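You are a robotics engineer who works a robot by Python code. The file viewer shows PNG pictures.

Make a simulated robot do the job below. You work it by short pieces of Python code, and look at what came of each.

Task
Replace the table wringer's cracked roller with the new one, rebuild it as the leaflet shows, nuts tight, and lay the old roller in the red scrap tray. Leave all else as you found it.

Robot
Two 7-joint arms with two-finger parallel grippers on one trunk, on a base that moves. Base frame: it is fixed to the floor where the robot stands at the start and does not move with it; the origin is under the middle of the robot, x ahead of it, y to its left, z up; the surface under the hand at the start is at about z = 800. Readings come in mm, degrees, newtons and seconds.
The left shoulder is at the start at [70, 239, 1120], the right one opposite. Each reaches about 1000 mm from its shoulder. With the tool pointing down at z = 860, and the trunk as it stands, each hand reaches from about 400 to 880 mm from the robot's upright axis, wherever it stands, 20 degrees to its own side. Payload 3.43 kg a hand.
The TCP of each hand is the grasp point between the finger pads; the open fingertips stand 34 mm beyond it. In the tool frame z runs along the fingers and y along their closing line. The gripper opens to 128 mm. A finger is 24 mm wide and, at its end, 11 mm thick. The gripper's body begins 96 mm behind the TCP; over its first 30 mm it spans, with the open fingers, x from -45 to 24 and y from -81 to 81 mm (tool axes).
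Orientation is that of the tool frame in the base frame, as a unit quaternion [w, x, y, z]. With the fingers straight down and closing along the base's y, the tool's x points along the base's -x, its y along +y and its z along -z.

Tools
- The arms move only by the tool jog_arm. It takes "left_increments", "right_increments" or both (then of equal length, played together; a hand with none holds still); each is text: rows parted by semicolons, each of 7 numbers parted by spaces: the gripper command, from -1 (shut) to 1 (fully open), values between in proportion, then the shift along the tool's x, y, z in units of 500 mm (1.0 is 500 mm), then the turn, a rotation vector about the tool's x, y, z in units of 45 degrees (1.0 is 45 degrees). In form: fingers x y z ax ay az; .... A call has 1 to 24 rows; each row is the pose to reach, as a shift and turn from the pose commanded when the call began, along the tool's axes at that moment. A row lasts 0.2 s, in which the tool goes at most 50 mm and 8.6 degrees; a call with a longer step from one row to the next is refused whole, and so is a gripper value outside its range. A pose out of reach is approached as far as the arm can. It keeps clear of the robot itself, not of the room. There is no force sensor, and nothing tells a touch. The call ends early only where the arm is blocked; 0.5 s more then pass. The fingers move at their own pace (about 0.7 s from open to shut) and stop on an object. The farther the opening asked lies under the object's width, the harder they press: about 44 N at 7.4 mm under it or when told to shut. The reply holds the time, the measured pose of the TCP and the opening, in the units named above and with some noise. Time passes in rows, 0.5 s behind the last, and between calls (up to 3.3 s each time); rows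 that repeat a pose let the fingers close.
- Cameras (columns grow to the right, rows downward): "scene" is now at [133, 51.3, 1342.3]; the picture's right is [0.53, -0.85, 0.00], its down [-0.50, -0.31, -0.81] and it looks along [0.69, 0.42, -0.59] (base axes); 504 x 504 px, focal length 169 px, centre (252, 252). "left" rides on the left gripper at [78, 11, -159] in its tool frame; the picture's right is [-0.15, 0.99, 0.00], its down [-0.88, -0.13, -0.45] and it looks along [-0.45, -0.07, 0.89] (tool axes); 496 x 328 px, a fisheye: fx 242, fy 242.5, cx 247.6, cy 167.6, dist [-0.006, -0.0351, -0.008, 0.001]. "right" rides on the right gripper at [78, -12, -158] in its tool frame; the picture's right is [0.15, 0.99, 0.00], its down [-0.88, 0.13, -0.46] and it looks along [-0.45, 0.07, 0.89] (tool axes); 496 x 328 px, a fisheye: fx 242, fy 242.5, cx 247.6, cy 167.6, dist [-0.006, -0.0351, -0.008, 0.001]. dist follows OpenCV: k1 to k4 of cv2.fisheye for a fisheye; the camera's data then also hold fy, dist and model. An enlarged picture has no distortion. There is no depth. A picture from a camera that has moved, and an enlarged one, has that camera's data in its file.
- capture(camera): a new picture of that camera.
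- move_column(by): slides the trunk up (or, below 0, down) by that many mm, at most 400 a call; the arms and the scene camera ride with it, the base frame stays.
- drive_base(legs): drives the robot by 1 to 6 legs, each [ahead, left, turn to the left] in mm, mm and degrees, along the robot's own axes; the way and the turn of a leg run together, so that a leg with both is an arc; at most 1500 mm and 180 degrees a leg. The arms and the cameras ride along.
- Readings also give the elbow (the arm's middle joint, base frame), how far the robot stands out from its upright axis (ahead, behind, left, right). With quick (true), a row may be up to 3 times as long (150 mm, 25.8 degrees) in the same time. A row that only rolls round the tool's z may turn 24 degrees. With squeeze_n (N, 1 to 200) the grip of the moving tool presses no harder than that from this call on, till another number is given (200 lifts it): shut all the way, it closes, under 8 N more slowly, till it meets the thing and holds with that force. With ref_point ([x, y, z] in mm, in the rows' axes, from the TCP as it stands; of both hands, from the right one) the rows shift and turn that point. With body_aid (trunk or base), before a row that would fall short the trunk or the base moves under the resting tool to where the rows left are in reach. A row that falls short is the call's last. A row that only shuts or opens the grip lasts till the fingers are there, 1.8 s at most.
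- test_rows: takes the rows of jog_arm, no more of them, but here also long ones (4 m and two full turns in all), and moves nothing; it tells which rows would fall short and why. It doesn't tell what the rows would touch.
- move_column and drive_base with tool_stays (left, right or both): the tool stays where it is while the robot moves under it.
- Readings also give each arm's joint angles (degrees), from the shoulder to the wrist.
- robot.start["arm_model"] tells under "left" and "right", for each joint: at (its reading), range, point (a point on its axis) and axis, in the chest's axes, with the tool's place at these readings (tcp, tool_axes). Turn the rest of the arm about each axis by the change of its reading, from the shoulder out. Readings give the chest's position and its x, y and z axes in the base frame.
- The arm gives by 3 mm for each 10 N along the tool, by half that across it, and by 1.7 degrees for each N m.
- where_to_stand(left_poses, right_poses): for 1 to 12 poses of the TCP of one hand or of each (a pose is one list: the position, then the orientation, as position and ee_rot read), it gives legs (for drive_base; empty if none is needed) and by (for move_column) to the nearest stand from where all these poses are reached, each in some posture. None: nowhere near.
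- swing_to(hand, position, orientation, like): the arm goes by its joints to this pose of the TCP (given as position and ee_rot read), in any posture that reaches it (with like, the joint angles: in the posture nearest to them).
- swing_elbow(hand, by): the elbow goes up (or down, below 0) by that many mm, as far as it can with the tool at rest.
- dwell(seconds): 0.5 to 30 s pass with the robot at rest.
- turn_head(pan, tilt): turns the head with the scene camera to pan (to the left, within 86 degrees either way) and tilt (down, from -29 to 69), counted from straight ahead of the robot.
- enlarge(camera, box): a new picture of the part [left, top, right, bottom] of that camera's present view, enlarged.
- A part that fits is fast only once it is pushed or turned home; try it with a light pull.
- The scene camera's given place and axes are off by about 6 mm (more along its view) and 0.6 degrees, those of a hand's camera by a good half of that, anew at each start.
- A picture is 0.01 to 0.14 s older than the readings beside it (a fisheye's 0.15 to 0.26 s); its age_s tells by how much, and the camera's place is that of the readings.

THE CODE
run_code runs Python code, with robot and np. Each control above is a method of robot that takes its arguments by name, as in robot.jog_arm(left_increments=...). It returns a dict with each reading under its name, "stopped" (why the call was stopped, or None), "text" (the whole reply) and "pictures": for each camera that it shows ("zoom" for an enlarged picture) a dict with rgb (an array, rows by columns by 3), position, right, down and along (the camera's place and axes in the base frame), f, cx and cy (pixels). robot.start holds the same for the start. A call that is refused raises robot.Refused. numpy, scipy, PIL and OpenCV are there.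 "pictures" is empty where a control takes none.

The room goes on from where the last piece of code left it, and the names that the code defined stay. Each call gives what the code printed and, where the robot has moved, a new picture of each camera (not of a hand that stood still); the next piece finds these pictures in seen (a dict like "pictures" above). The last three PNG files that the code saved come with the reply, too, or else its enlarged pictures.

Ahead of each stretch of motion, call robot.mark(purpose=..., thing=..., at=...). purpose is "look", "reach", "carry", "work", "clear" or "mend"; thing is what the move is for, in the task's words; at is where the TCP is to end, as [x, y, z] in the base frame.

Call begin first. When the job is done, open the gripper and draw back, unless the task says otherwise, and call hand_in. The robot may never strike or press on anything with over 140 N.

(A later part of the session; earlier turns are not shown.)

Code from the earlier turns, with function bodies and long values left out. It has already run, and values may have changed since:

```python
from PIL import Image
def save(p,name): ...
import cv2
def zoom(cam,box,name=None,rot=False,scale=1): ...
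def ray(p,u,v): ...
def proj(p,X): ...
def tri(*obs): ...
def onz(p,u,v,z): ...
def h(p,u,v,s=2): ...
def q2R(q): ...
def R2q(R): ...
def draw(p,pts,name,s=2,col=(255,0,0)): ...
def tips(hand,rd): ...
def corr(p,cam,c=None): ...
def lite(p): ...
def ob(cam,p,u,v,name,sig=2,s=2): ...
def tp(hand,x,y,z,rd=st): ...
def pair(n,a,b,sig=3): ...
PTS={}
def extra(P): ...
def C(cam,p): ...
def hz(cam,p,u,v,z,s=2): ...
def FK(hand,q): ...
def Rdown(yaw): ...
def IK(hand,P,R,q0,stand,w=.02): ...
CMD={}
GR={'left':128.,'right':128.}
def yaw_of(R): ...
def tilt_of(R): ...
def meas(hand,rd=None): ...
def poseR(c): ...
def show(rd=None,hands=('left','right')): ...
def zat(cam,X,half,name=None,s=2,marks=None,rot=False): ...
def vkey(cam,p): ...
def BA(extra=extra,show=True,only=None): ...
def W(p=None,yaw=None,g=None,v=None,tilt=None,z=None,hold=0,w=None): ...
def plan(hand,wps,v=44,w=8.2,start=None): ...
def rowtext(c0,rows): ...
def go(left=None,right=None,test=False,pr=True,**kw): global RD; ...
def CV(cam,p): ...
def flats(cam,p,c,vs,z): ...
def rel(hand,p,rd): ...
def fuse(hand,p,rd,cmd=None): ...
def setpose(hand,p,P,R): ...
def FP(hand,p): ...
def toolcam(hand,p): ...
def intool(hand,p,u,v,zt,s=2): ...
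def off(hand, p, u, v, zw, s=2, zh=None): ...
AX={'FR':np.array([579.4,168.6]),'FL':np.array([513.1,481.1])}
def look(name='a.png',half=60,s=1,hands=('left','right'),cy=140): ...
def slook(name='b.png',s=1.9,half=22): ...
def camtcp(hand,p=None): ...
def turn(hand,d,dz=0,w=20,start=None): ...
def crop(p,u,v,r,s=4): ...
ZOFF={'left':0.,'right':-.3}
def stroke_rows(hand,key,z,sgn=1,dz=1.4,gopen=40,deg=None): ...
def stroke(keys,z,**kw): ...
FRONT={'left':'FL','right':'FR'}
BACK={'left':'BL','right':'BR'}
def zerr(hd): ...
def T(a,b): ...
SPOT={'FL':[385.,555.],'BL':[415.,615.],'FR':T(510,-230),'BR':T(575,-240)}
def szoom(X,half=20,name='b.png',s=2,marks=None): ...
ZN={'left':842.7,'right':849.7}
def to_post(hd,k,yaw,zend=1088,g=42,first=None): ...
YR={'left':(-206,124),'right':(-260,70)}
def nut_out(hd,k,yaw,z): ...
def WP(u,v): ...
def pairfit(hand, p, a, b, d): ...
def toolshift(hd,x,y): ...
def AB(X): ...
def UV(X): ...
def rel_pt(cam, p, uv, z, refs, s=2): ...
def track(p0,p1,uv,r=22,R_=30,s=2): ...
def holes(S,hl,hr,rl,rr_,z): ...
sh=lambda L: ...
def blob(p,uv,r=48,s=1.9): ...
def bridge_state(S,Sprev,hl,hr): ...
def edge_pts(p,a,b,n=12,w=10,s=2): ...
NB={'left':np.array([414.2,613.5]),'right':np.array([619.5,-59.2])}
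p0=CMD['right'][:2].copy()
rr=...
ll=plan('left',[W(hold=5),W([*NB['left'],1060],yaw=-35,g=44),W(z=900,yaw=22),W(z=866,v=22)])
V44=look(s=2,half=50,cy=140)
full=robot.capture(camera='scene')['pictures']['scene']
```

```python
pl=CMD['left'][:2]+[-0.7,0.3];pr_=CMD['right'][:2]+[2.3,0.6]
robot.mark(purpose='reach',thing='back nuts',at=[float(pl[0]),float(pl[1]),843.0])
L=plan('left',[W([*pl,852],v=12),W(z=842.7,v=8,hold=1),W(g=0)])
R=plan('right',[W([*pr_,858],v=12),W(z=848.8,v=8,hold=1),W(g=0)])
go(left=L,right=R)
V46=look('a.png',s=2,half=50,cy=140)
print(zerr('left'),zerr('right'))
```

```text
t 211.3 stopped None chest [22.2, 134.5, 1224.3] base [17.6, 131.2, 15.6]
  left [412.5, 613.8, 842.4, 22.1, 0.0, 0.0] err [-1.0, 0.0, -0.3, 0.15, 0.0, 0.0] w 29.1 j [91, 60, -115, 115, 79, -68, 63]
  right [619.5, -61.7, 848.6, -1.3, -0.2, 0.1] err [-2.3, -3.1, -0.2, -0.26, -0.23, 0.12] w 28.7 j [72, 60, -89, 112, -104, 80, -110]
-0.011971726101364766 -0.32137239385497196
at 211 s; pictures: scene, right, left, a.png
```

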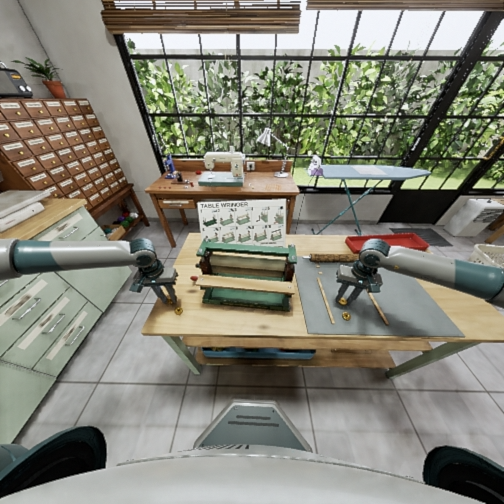

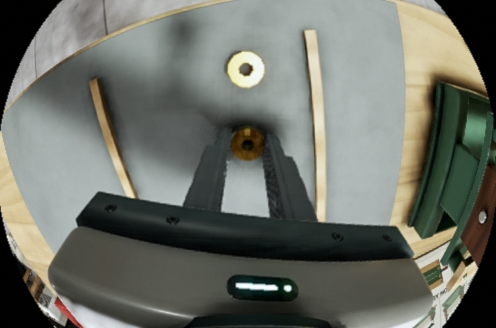

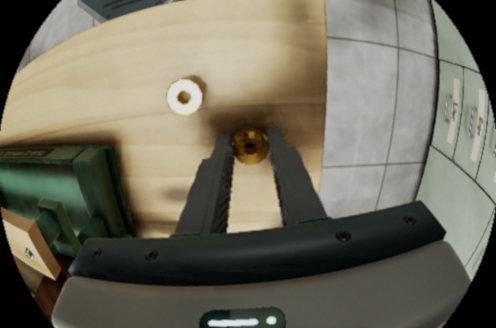

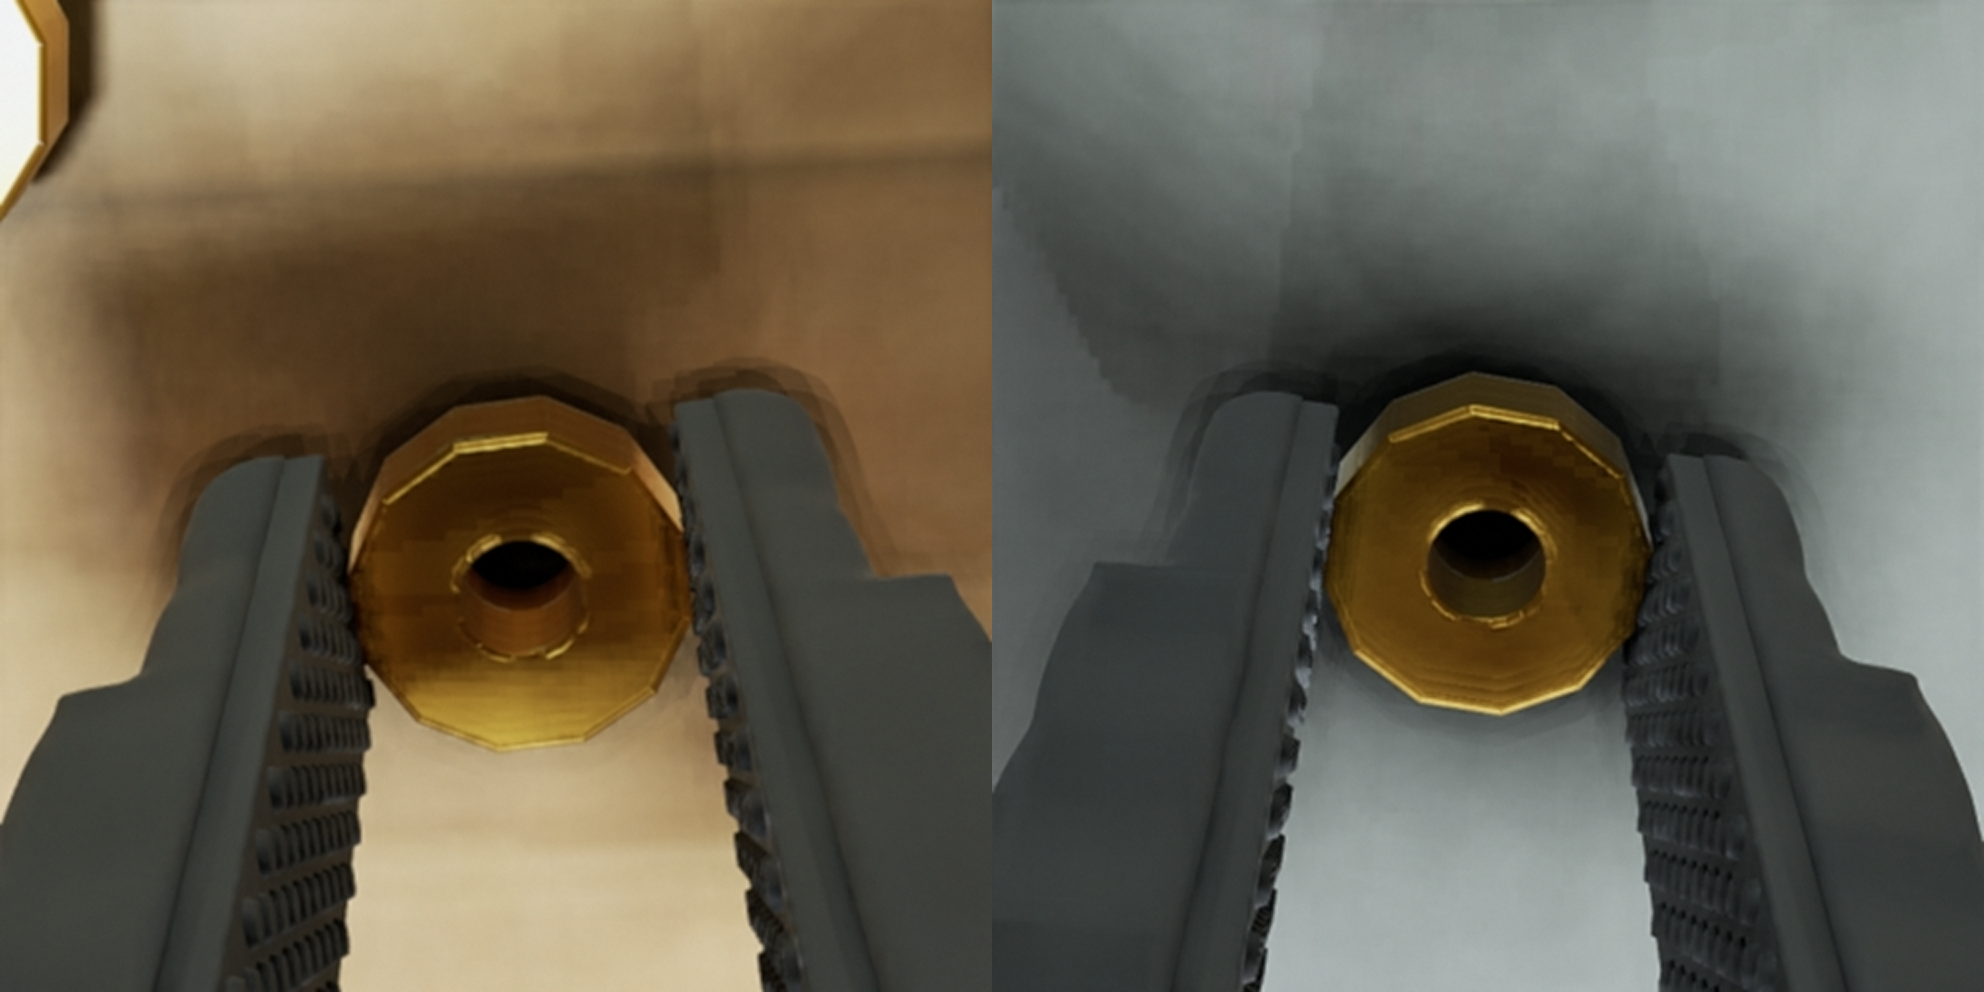

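```python
from scipy.optimize import least_squares
def nutfit(hand,p,pts,xo=0,Rv=15.01):
    # 12 vertices in order -> centre, depth, turn in tool frame
    pts=np.array(pts,float)-[xo,0]
    def res(x):
        Q=np.array([intool(hand,p,u,v,x[2]) for u,v in pts])[:,:2]-x[:2]
        return np.linalg.norm(Q,axis=1)-Rv
    s=least_squares(res,[0,0,28]);x=s.x
    Q=np.array([intool(hand,p,u,v,x[2]) for u,v in pts])[:,:2]-x[:2]
    a=np.degrees(np.angle(np.mean(np.exp(12j*np.arctan2(Q[:,1],Q[:,0])))))/12
    return np.round(x,2),round(a,1),np.round(np.std(s.fun),2)
nl=[(455,442),(547,435),(628,472),(685,540),(692,620),(657,690),(585,742),(498,750),(418,721),(365,660),(355,578),(386,502)]
nr=[(1471,406),(1559,423),(1623,480),(1650,557),(1634,633),(1581,690),(1503,714),(1421,700),(1357,650),(1330,577),(1342,497),(1392,437)]
print(nutfit('left',V46['left'],nl),nutfit('right',V46['right'],nr,992))
print(intool('left',V46['left'],523,593,27.5),intool('right',V46['right'],1489-992,564,27.5))
print({k:np.round(v,1) for k,v in PTS.items()})
print(SPOT)
```

```text
(array([-3.47, -0.19, 33.63]), np.float64(-13.7), np.float64(0.2)) (array([-0.48,  0.39, 31.44]), np.float64(-13.1), np.float64(0.2))
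[-0.43  0.24 27.5 ] [ 1.28  0.08 27.5 ]
{'C_b1f': array([719. ,  37.1, 812.8]), 'C_b1n': array([513.8, -23.5, 812.7]), 'C_b2f': array([ 775.7, -154.1,  812.7]), 'C_b2n': array([ 570.6, -215. ,  812.7]), 'M_BL': array([835. , 175.4, 802.5]), 'M_FL': array([452.3,  61.4, 802.5]), 'T_FL': array([274.4, 640.2, 799.1]), 'T_knotL': array([484.4, 556.3, 799.1]), 'T_knotR': array([428.7, 219.3, 799.1]), 'axLR': array([613.2, 158.3, 920. ]), 'axUR': array([613.3, 158.3, 964. ]), 'bFL1': array([444.5, 483.5, 934.2]), 'bFL2': array([486.8, 492.2, 934.1]), 'bFR1': array([515.1, 139.9, 934.2]), 'bFR2': array([557.6, 148.5, 934.3]), 'beamBR': array([ 620.9,  192.7, 1038.7]), 'beamFR': array([ 592.9,  186.5, 1038.8]), 'capFR': array([569.5, 154. , 986.5]), 'ch1': array([857.7,  57.8, 812.3]), 'ch2': array([ 918. , -151.4,  814.5]), 'nutBL': array([ 576.4,  494.2, 1045.1]), 'nutBR': array([ 640.6,  181.4, 1045. ]), 'nutFL': array([ 514. ,  481.5, 1045.2]), 'nutFR': array([ 578.2,  168.6, 1044.9]), 'pinFL': array([468.8, 472.4, 938. ]), 'pinFR': array([533.1, 159.5, 937.9]), 'plB': array([ 569.4,  153.3, 1019.5]), 'plT': array([ 569.7,  153.8, 1030.2]), 'rollLtip': array([756.5,  97.7, 827.3]), 'beamBL': array([ 561.9,  476.2, 1039.5]), 'beamFL': array([ 534.2,  470.1, 1038.8]), 'capFL': array([500. , 491.5, 986.4]), 'capFLi': array([505.3, 466.7, 985.5]), 'capFRi': array([564.1, 178.4, 985.8]), 'pinBL': array([621.5, 503.4, 937.5]), 'pinBR': array([685.7, 190.5, 937.3]), 'rollRtip': array([ 850.3, -240.2,  834.8]), 'capBRi': array([649.7, 195.9, 984.6])}
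{'FL': [385.0, 555.0], 'BL': [415.0, 615.0], 'FR': [np.float64(555.3242287843175), np.float64(-67.93379810597256)], 'BR': [np.float64(620.3574294927772), np.float64(-58.152039285944454)]}
at 211 s; pictures: none, as the robot has not moved
```

```python
NT={'left':np.array([-0.4,0.2,27.5]),'right':np.array([1.4,0.1,27.0])}
def over_post(hd,k,yaw,zend=1126):
    y0=CMD[hd][3];p0=CMD[hd][:2].copy();z0=CMD[hd][2]
    tgt=AX[k]-(Rdown(yaw)@np.r_[NT[hd][:2],0])[:2]
    return plan(hd,[W(z=z0+40),W([*p0,1040],yaw=y0*.55+yaw*.45),W([*(p0*.75+tgt*.25),1112],yaw=y0*.35+yaw*.65),W([*(p0*.15+tgt*.85),zend+4],yaw=y0*.08+yaw*.92),W([*tgt,zend],yaw=yaw,v=20,hold=1)],w=18)
L=over_post('left','BL',124);R=over_post('right','BR',70)
print(len(L),len(R))
go(left=L,right=R,test=True)
robot.mark(purpose='carry',thing='back nuts',at=[578.2,496.0,1086.0])
go(left=L,right=R,quick=True)
V47=look('a.png',s=2,half=80,cy=130)
S47=slook('b.png')
print(zerr('left'),zerr('right'))
```

```text
13 14
14 every row is in reach
t 214.6 stopped None chest [23.3, 137.1, 1225.3] base [17.6, 131.2, 15.6]
  left [579.0, 494.5, 1125.6, 123.8, -0.2, -0.0] err [0.36, -1.32, -0.4, -0.21, -0.16, -0.05] w 29.1 j [114, 35, -106, 92, 109, -88, 163]
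  right [643.2, 184.1, 1124.5, 70.0, -0.2, 0.0] err [0.5, 0.41, -1.5, 0.05, -0.16, 0.03] w 28.7 j [99, 28, -82, 95, -81, 101, -166]
0.141539126079806 -1.5427477719447324
at 215 s; pictures: scene, right, left, a.png, b.png
```

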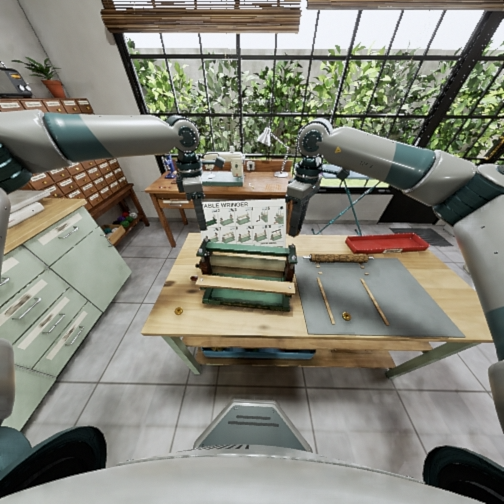

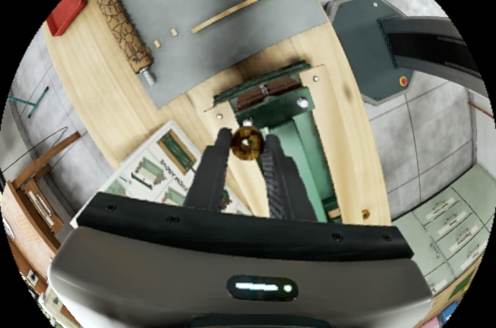

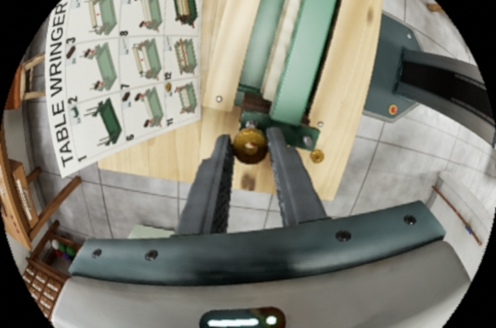

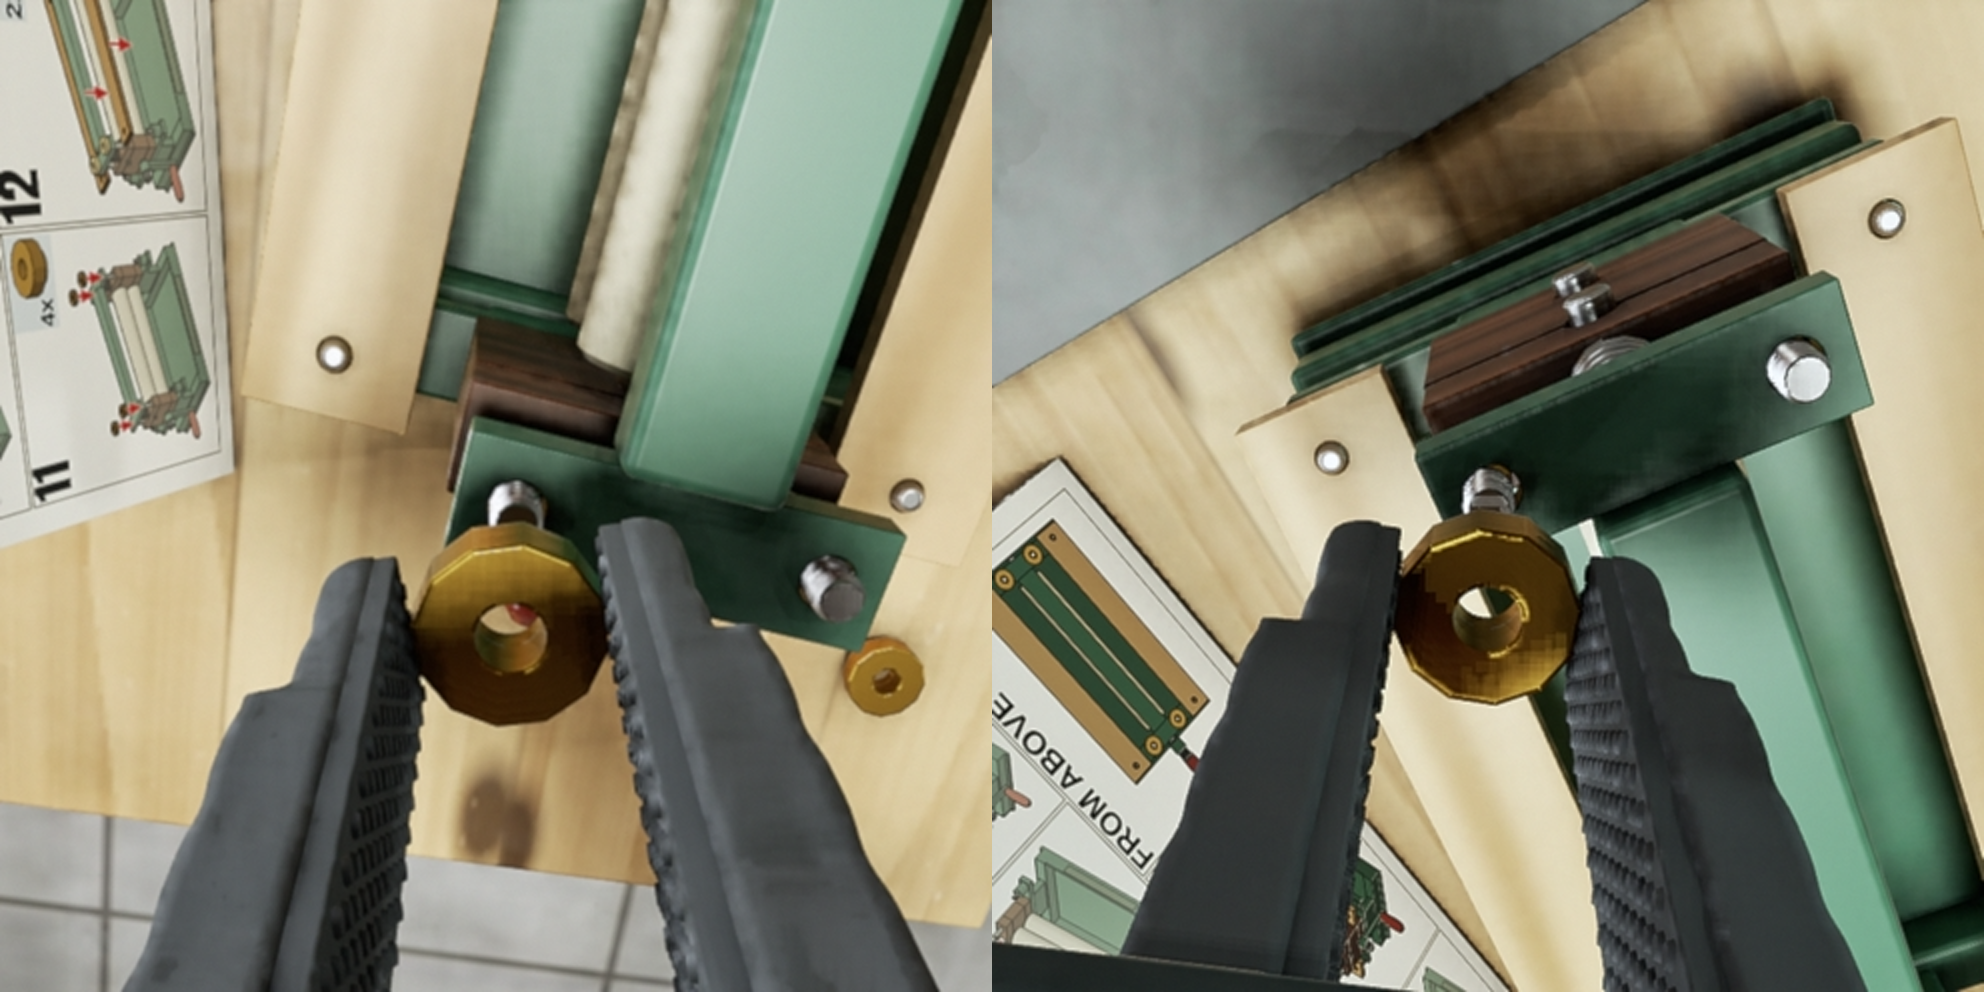

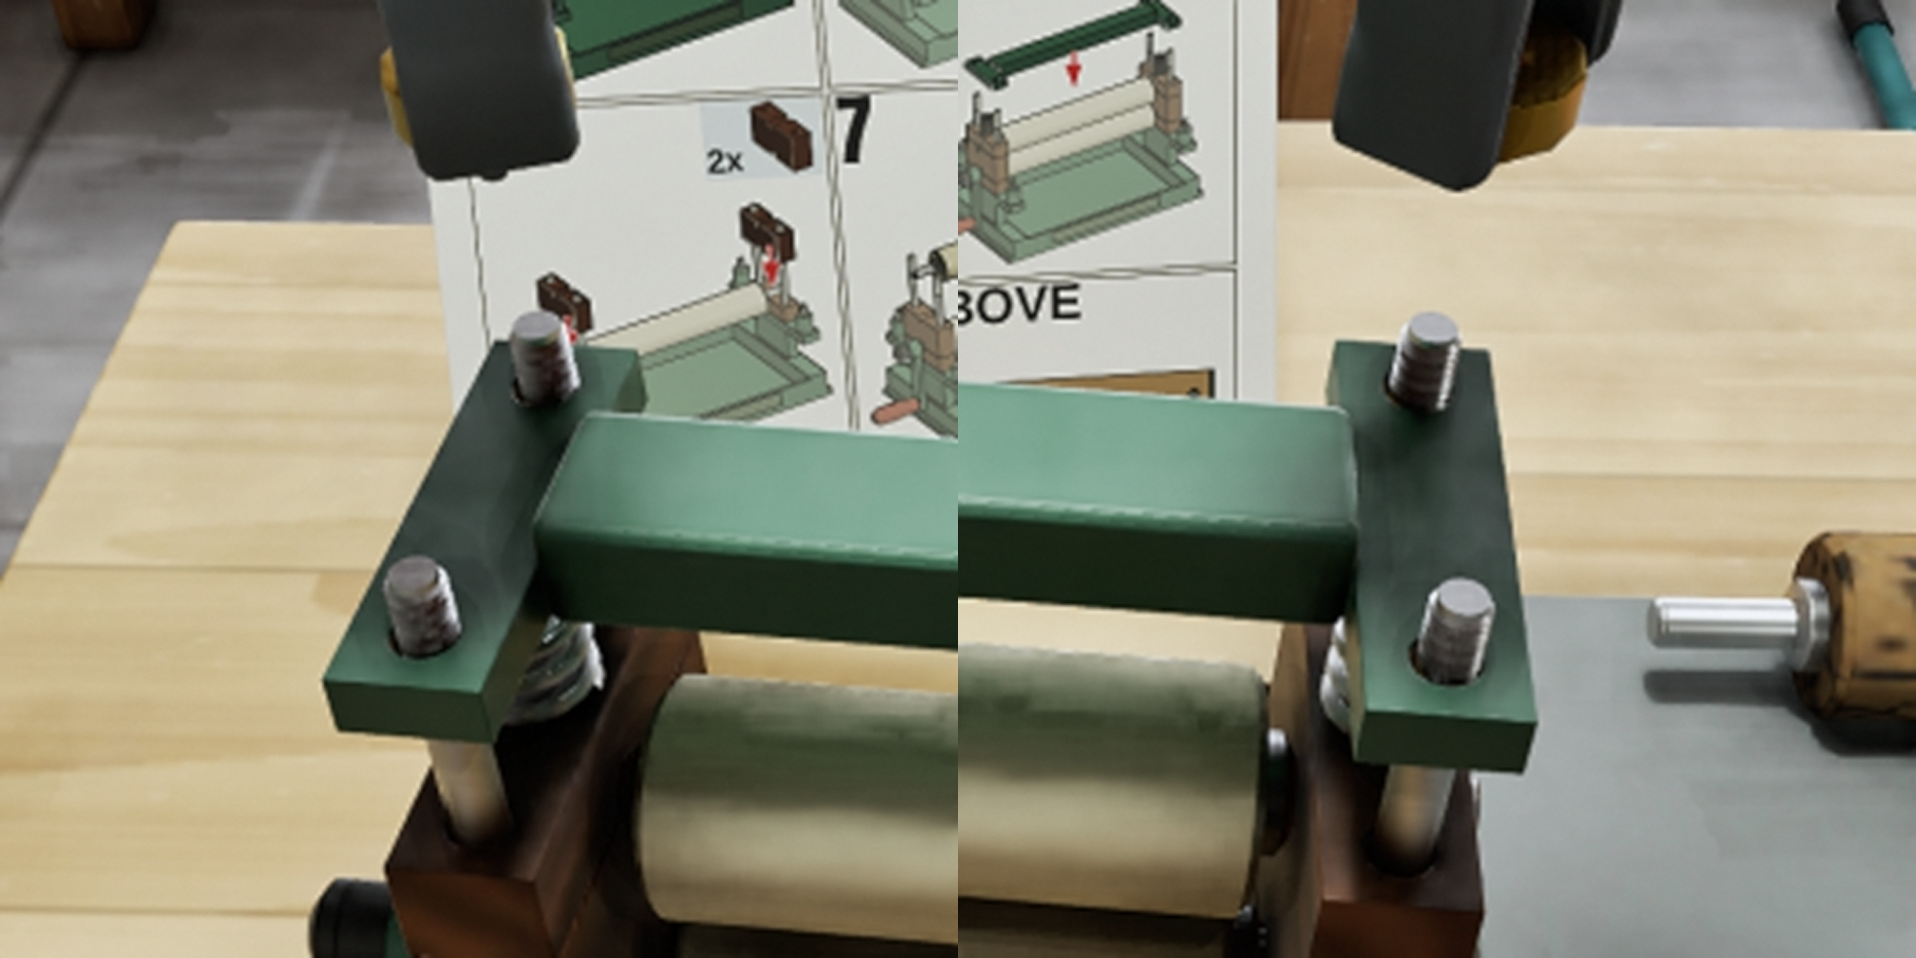

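```python
def postfit(hand,p,nb,pin_t,pin_n,tg=None,xo=0,zt=None):
    # neighbour post top + the two board pins -> target post top in tool frame
    zh=(meas(hand)[2]+camtcp(hand)[2]+CMD[hand][2])/3
    zt=zh-1043.3 if zt is None else zt
    f=lambda q,z:intool(hand,p,q[0]-xo,q[1],z)
    N=f(nb,zt);A=f(pin_t,zt+105.5);B=f(pin_n,zt+105.5)
    d=(A-B)[:2];Lp=np.linalg.norm(d);d/=Lp
    out=dict(zt=round(zt,1),pinsep=round(Lp,2),via_nb=np.round(N[:2]+64*d,2),via_pins=np.round((A+B)[:2]/2+32*d,2),head=round(np.degrees(np.arctan2(*(Rdown(CMD[hand][3])@np.r_[d,0])[1::-1])),2))
    if tg is not None: Tt=f(tg,zt);out['direct']=np.round(Tt[:2],2);out['sep']=round(np.linalg.norm(Tt-N),2)
    return out
print(postfit('left',V47['left'],(836,595),(334,355),(907,495),(519,523)))
print(postfit('right',V47['right'],(1806,379),(1331,458),(1887,218),(1491,511),xo=992))
im=np.hstack([cv2.resize(V47['left']['rgb'][215:315,210:310],None,fx=9,fy=9,interpolation=cv2.INTER_CUBIC),cv2.resize(V47['right']['rgb'][210:310,200:300],None,fx=9,fy=9,interpolation=cv2.INTER_CUBIC)])
Image.fromarray(im).save('a.png')
V48=look('b.png',s=2,half=40,cy=132)
```

```text
{'zt': np.float64(82.8), 'pinsep': np.float64(154.17), 'via_nb': array([0.18, 0.23]), 'via_pins': array([-0.85,  0.81]), 'head': np.float64(11.77), 'direct': array([-1.06,  2.14]), 'sep': np.float64(61.77)}
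{'zt': np.float64(81.7), 'pinsep': np.float64(154.52), 'via_nb': array([ 2.02, -0.06]), 'via_pins': array([ 2.31, -0.05]), 'head': np.float64(11.69), 'direct': array([2.2 , 0.75]), 'sep': np.float64(63.21)}
at 215 s; pictures: a.png, b.png
```

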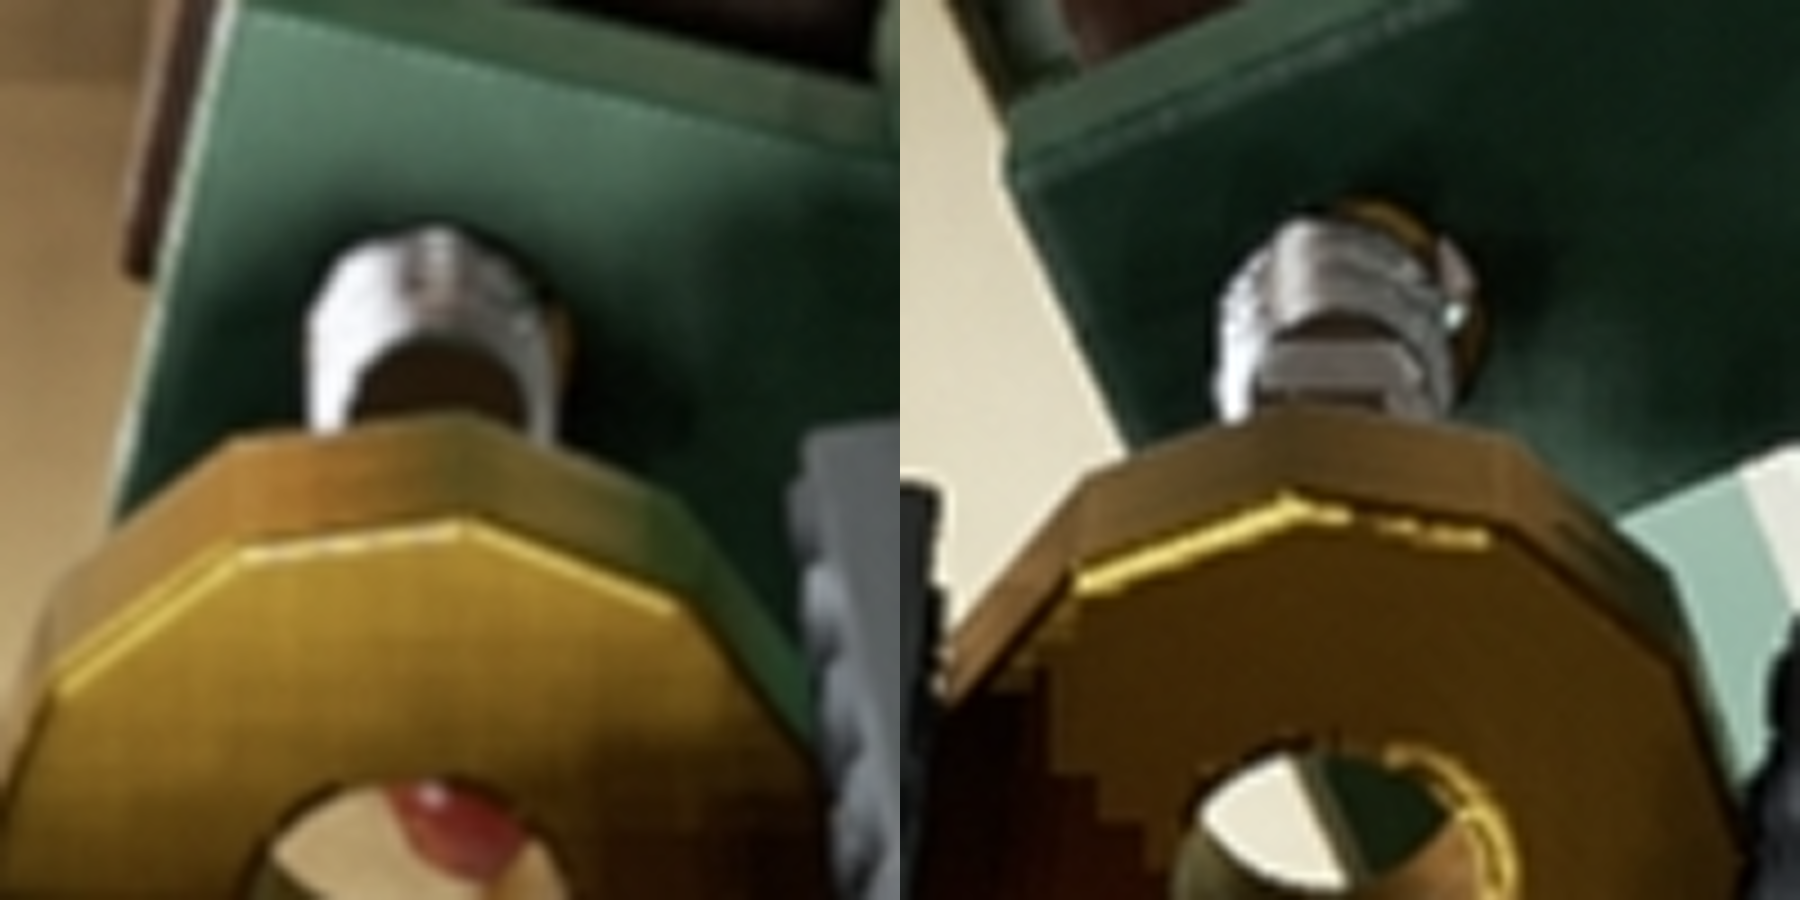

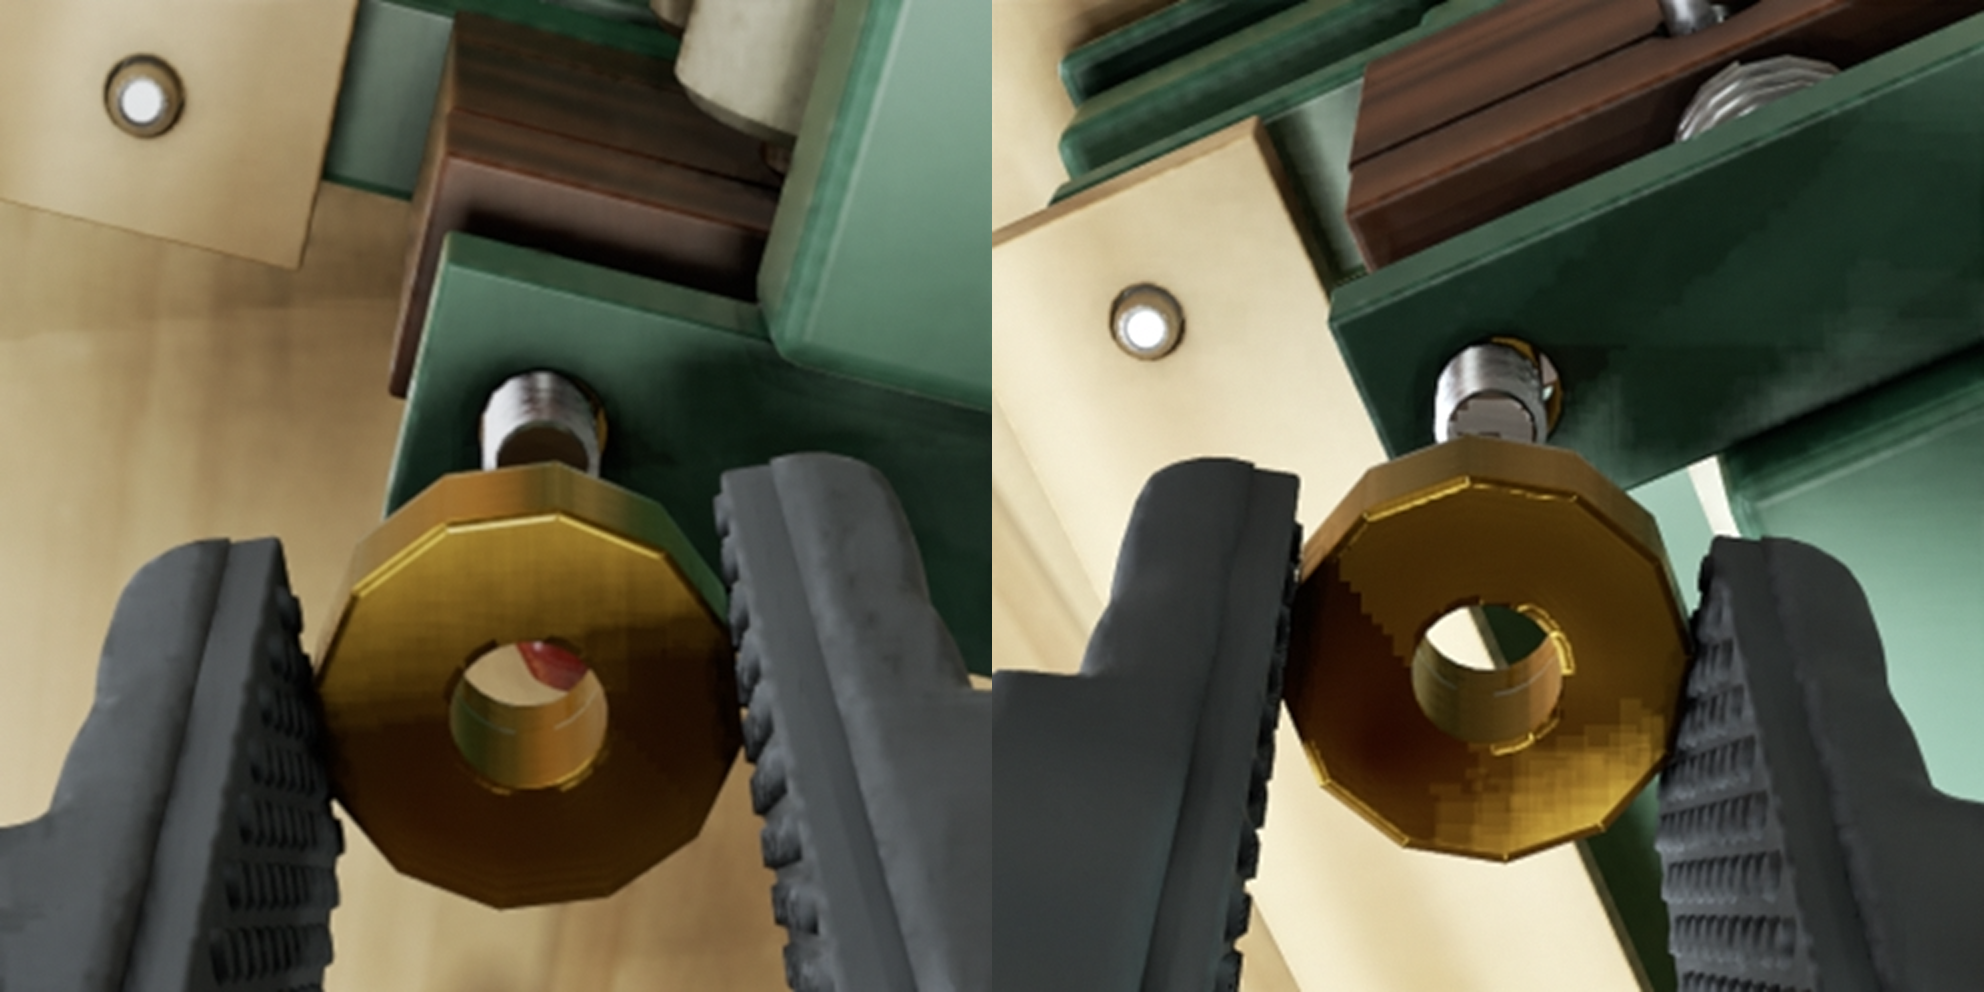

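```python
for hd,xo,tg,nh,zt in (('left',0,(542,466),(529,715),82.8),('right',992,(1492,437),(1487,672),81.7)):
    print(hd,'post',np.round(intool(hd,V48[hd],tg[0]-xo,tg[1],zt),2),'nut',np.round(intool(hd,V48[hd],nh[0]-xo,nh[1],NT[hd][2]),2), 'tilt',meas(hd)[4:])
# nut size check -> depth
for hd,xo,a,b in(('left',0,(500,908),(557,513)),('right',992,(1506,861),(1469,477))):
    for z in (26,28,30): print(hd,z,np.round(np.linalg.norm(intool(hd,V48[hd],a[0]-xo,a[1],z)-intool(hd,V48[hd],b[0]-xo,b[1],z)),2),np.round((intool(hd,V48[hd],a[0]-xo,a[1],z)+intool(hd,V48[hd],b[0]-xo,b[1],z))/2,2))
```

```text
left post [-1.19  1.69 82.8 ] nut [-0.78  0.07 27.5 ] tilt [-0.16 -0.05]
right post [ 2.2   0.46 81.7 ] nut [ 1.56 -0.18 27.  ] tilt [-0.16  0.03]
left 26 28.65 [-0.3   0.03 26.  ]
left 28 28.97 [-1.12 -0.07 28.  ]
left 30 29.3 [-1.94 -0.17 30.  ]
right 26 29.33 [ 1.72 -0.13 26.  ]
right 28 29.64 [ 0.94 -0.   28.  ]
right 30 29.95 [ 0.15  0.13 30.  ]
at 215 s; pictures: none, as the robot has not moved
```

```python
pl=toolshift('left',0,1.5);pr_=toolshift('right',0.6,0.6)
L=plan('left',[W([*pl,1100],v=20),W(z=1089,v=8,hold=1)])
R=plan('right',[W([*pr_,1101],v=20),W(z=1090,v=8,hold=1)])
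go(left=L,right=R)
V49=look('a.png',s=2,half=40,cy=140)
S49=slook('b.png')
V49w=look('c.png',s=2,half=95,cy=130)
print(zerr('left'),zerr('right'))
```

```text
t 216.4 stopped None chest [23.5, 137.2, 1225.3] base [17.6, 131.2, 15.6]
  left [577.6, 496.8, 1089.8, 123.8, -0.2, -0.0] err [0.21, 1.82, 0.8, -0.21, -0.16, -0.05] w 29.1 j [111, 36, -106, 95, 107, -85, 164]
  right [641.3, 180.9, 1087.8, 70.0, -0.1, 0.1] err [-0.63, -2.43, -2.2, 0.05, -0.07, 0.09] w 28.7 j [96, 29, -83, 97, -84, 99, -166]
0.5956421218907053 -1.8473877707297106
at 216 s; pictures: scene, right, left, a.png, b.png, c.png
```

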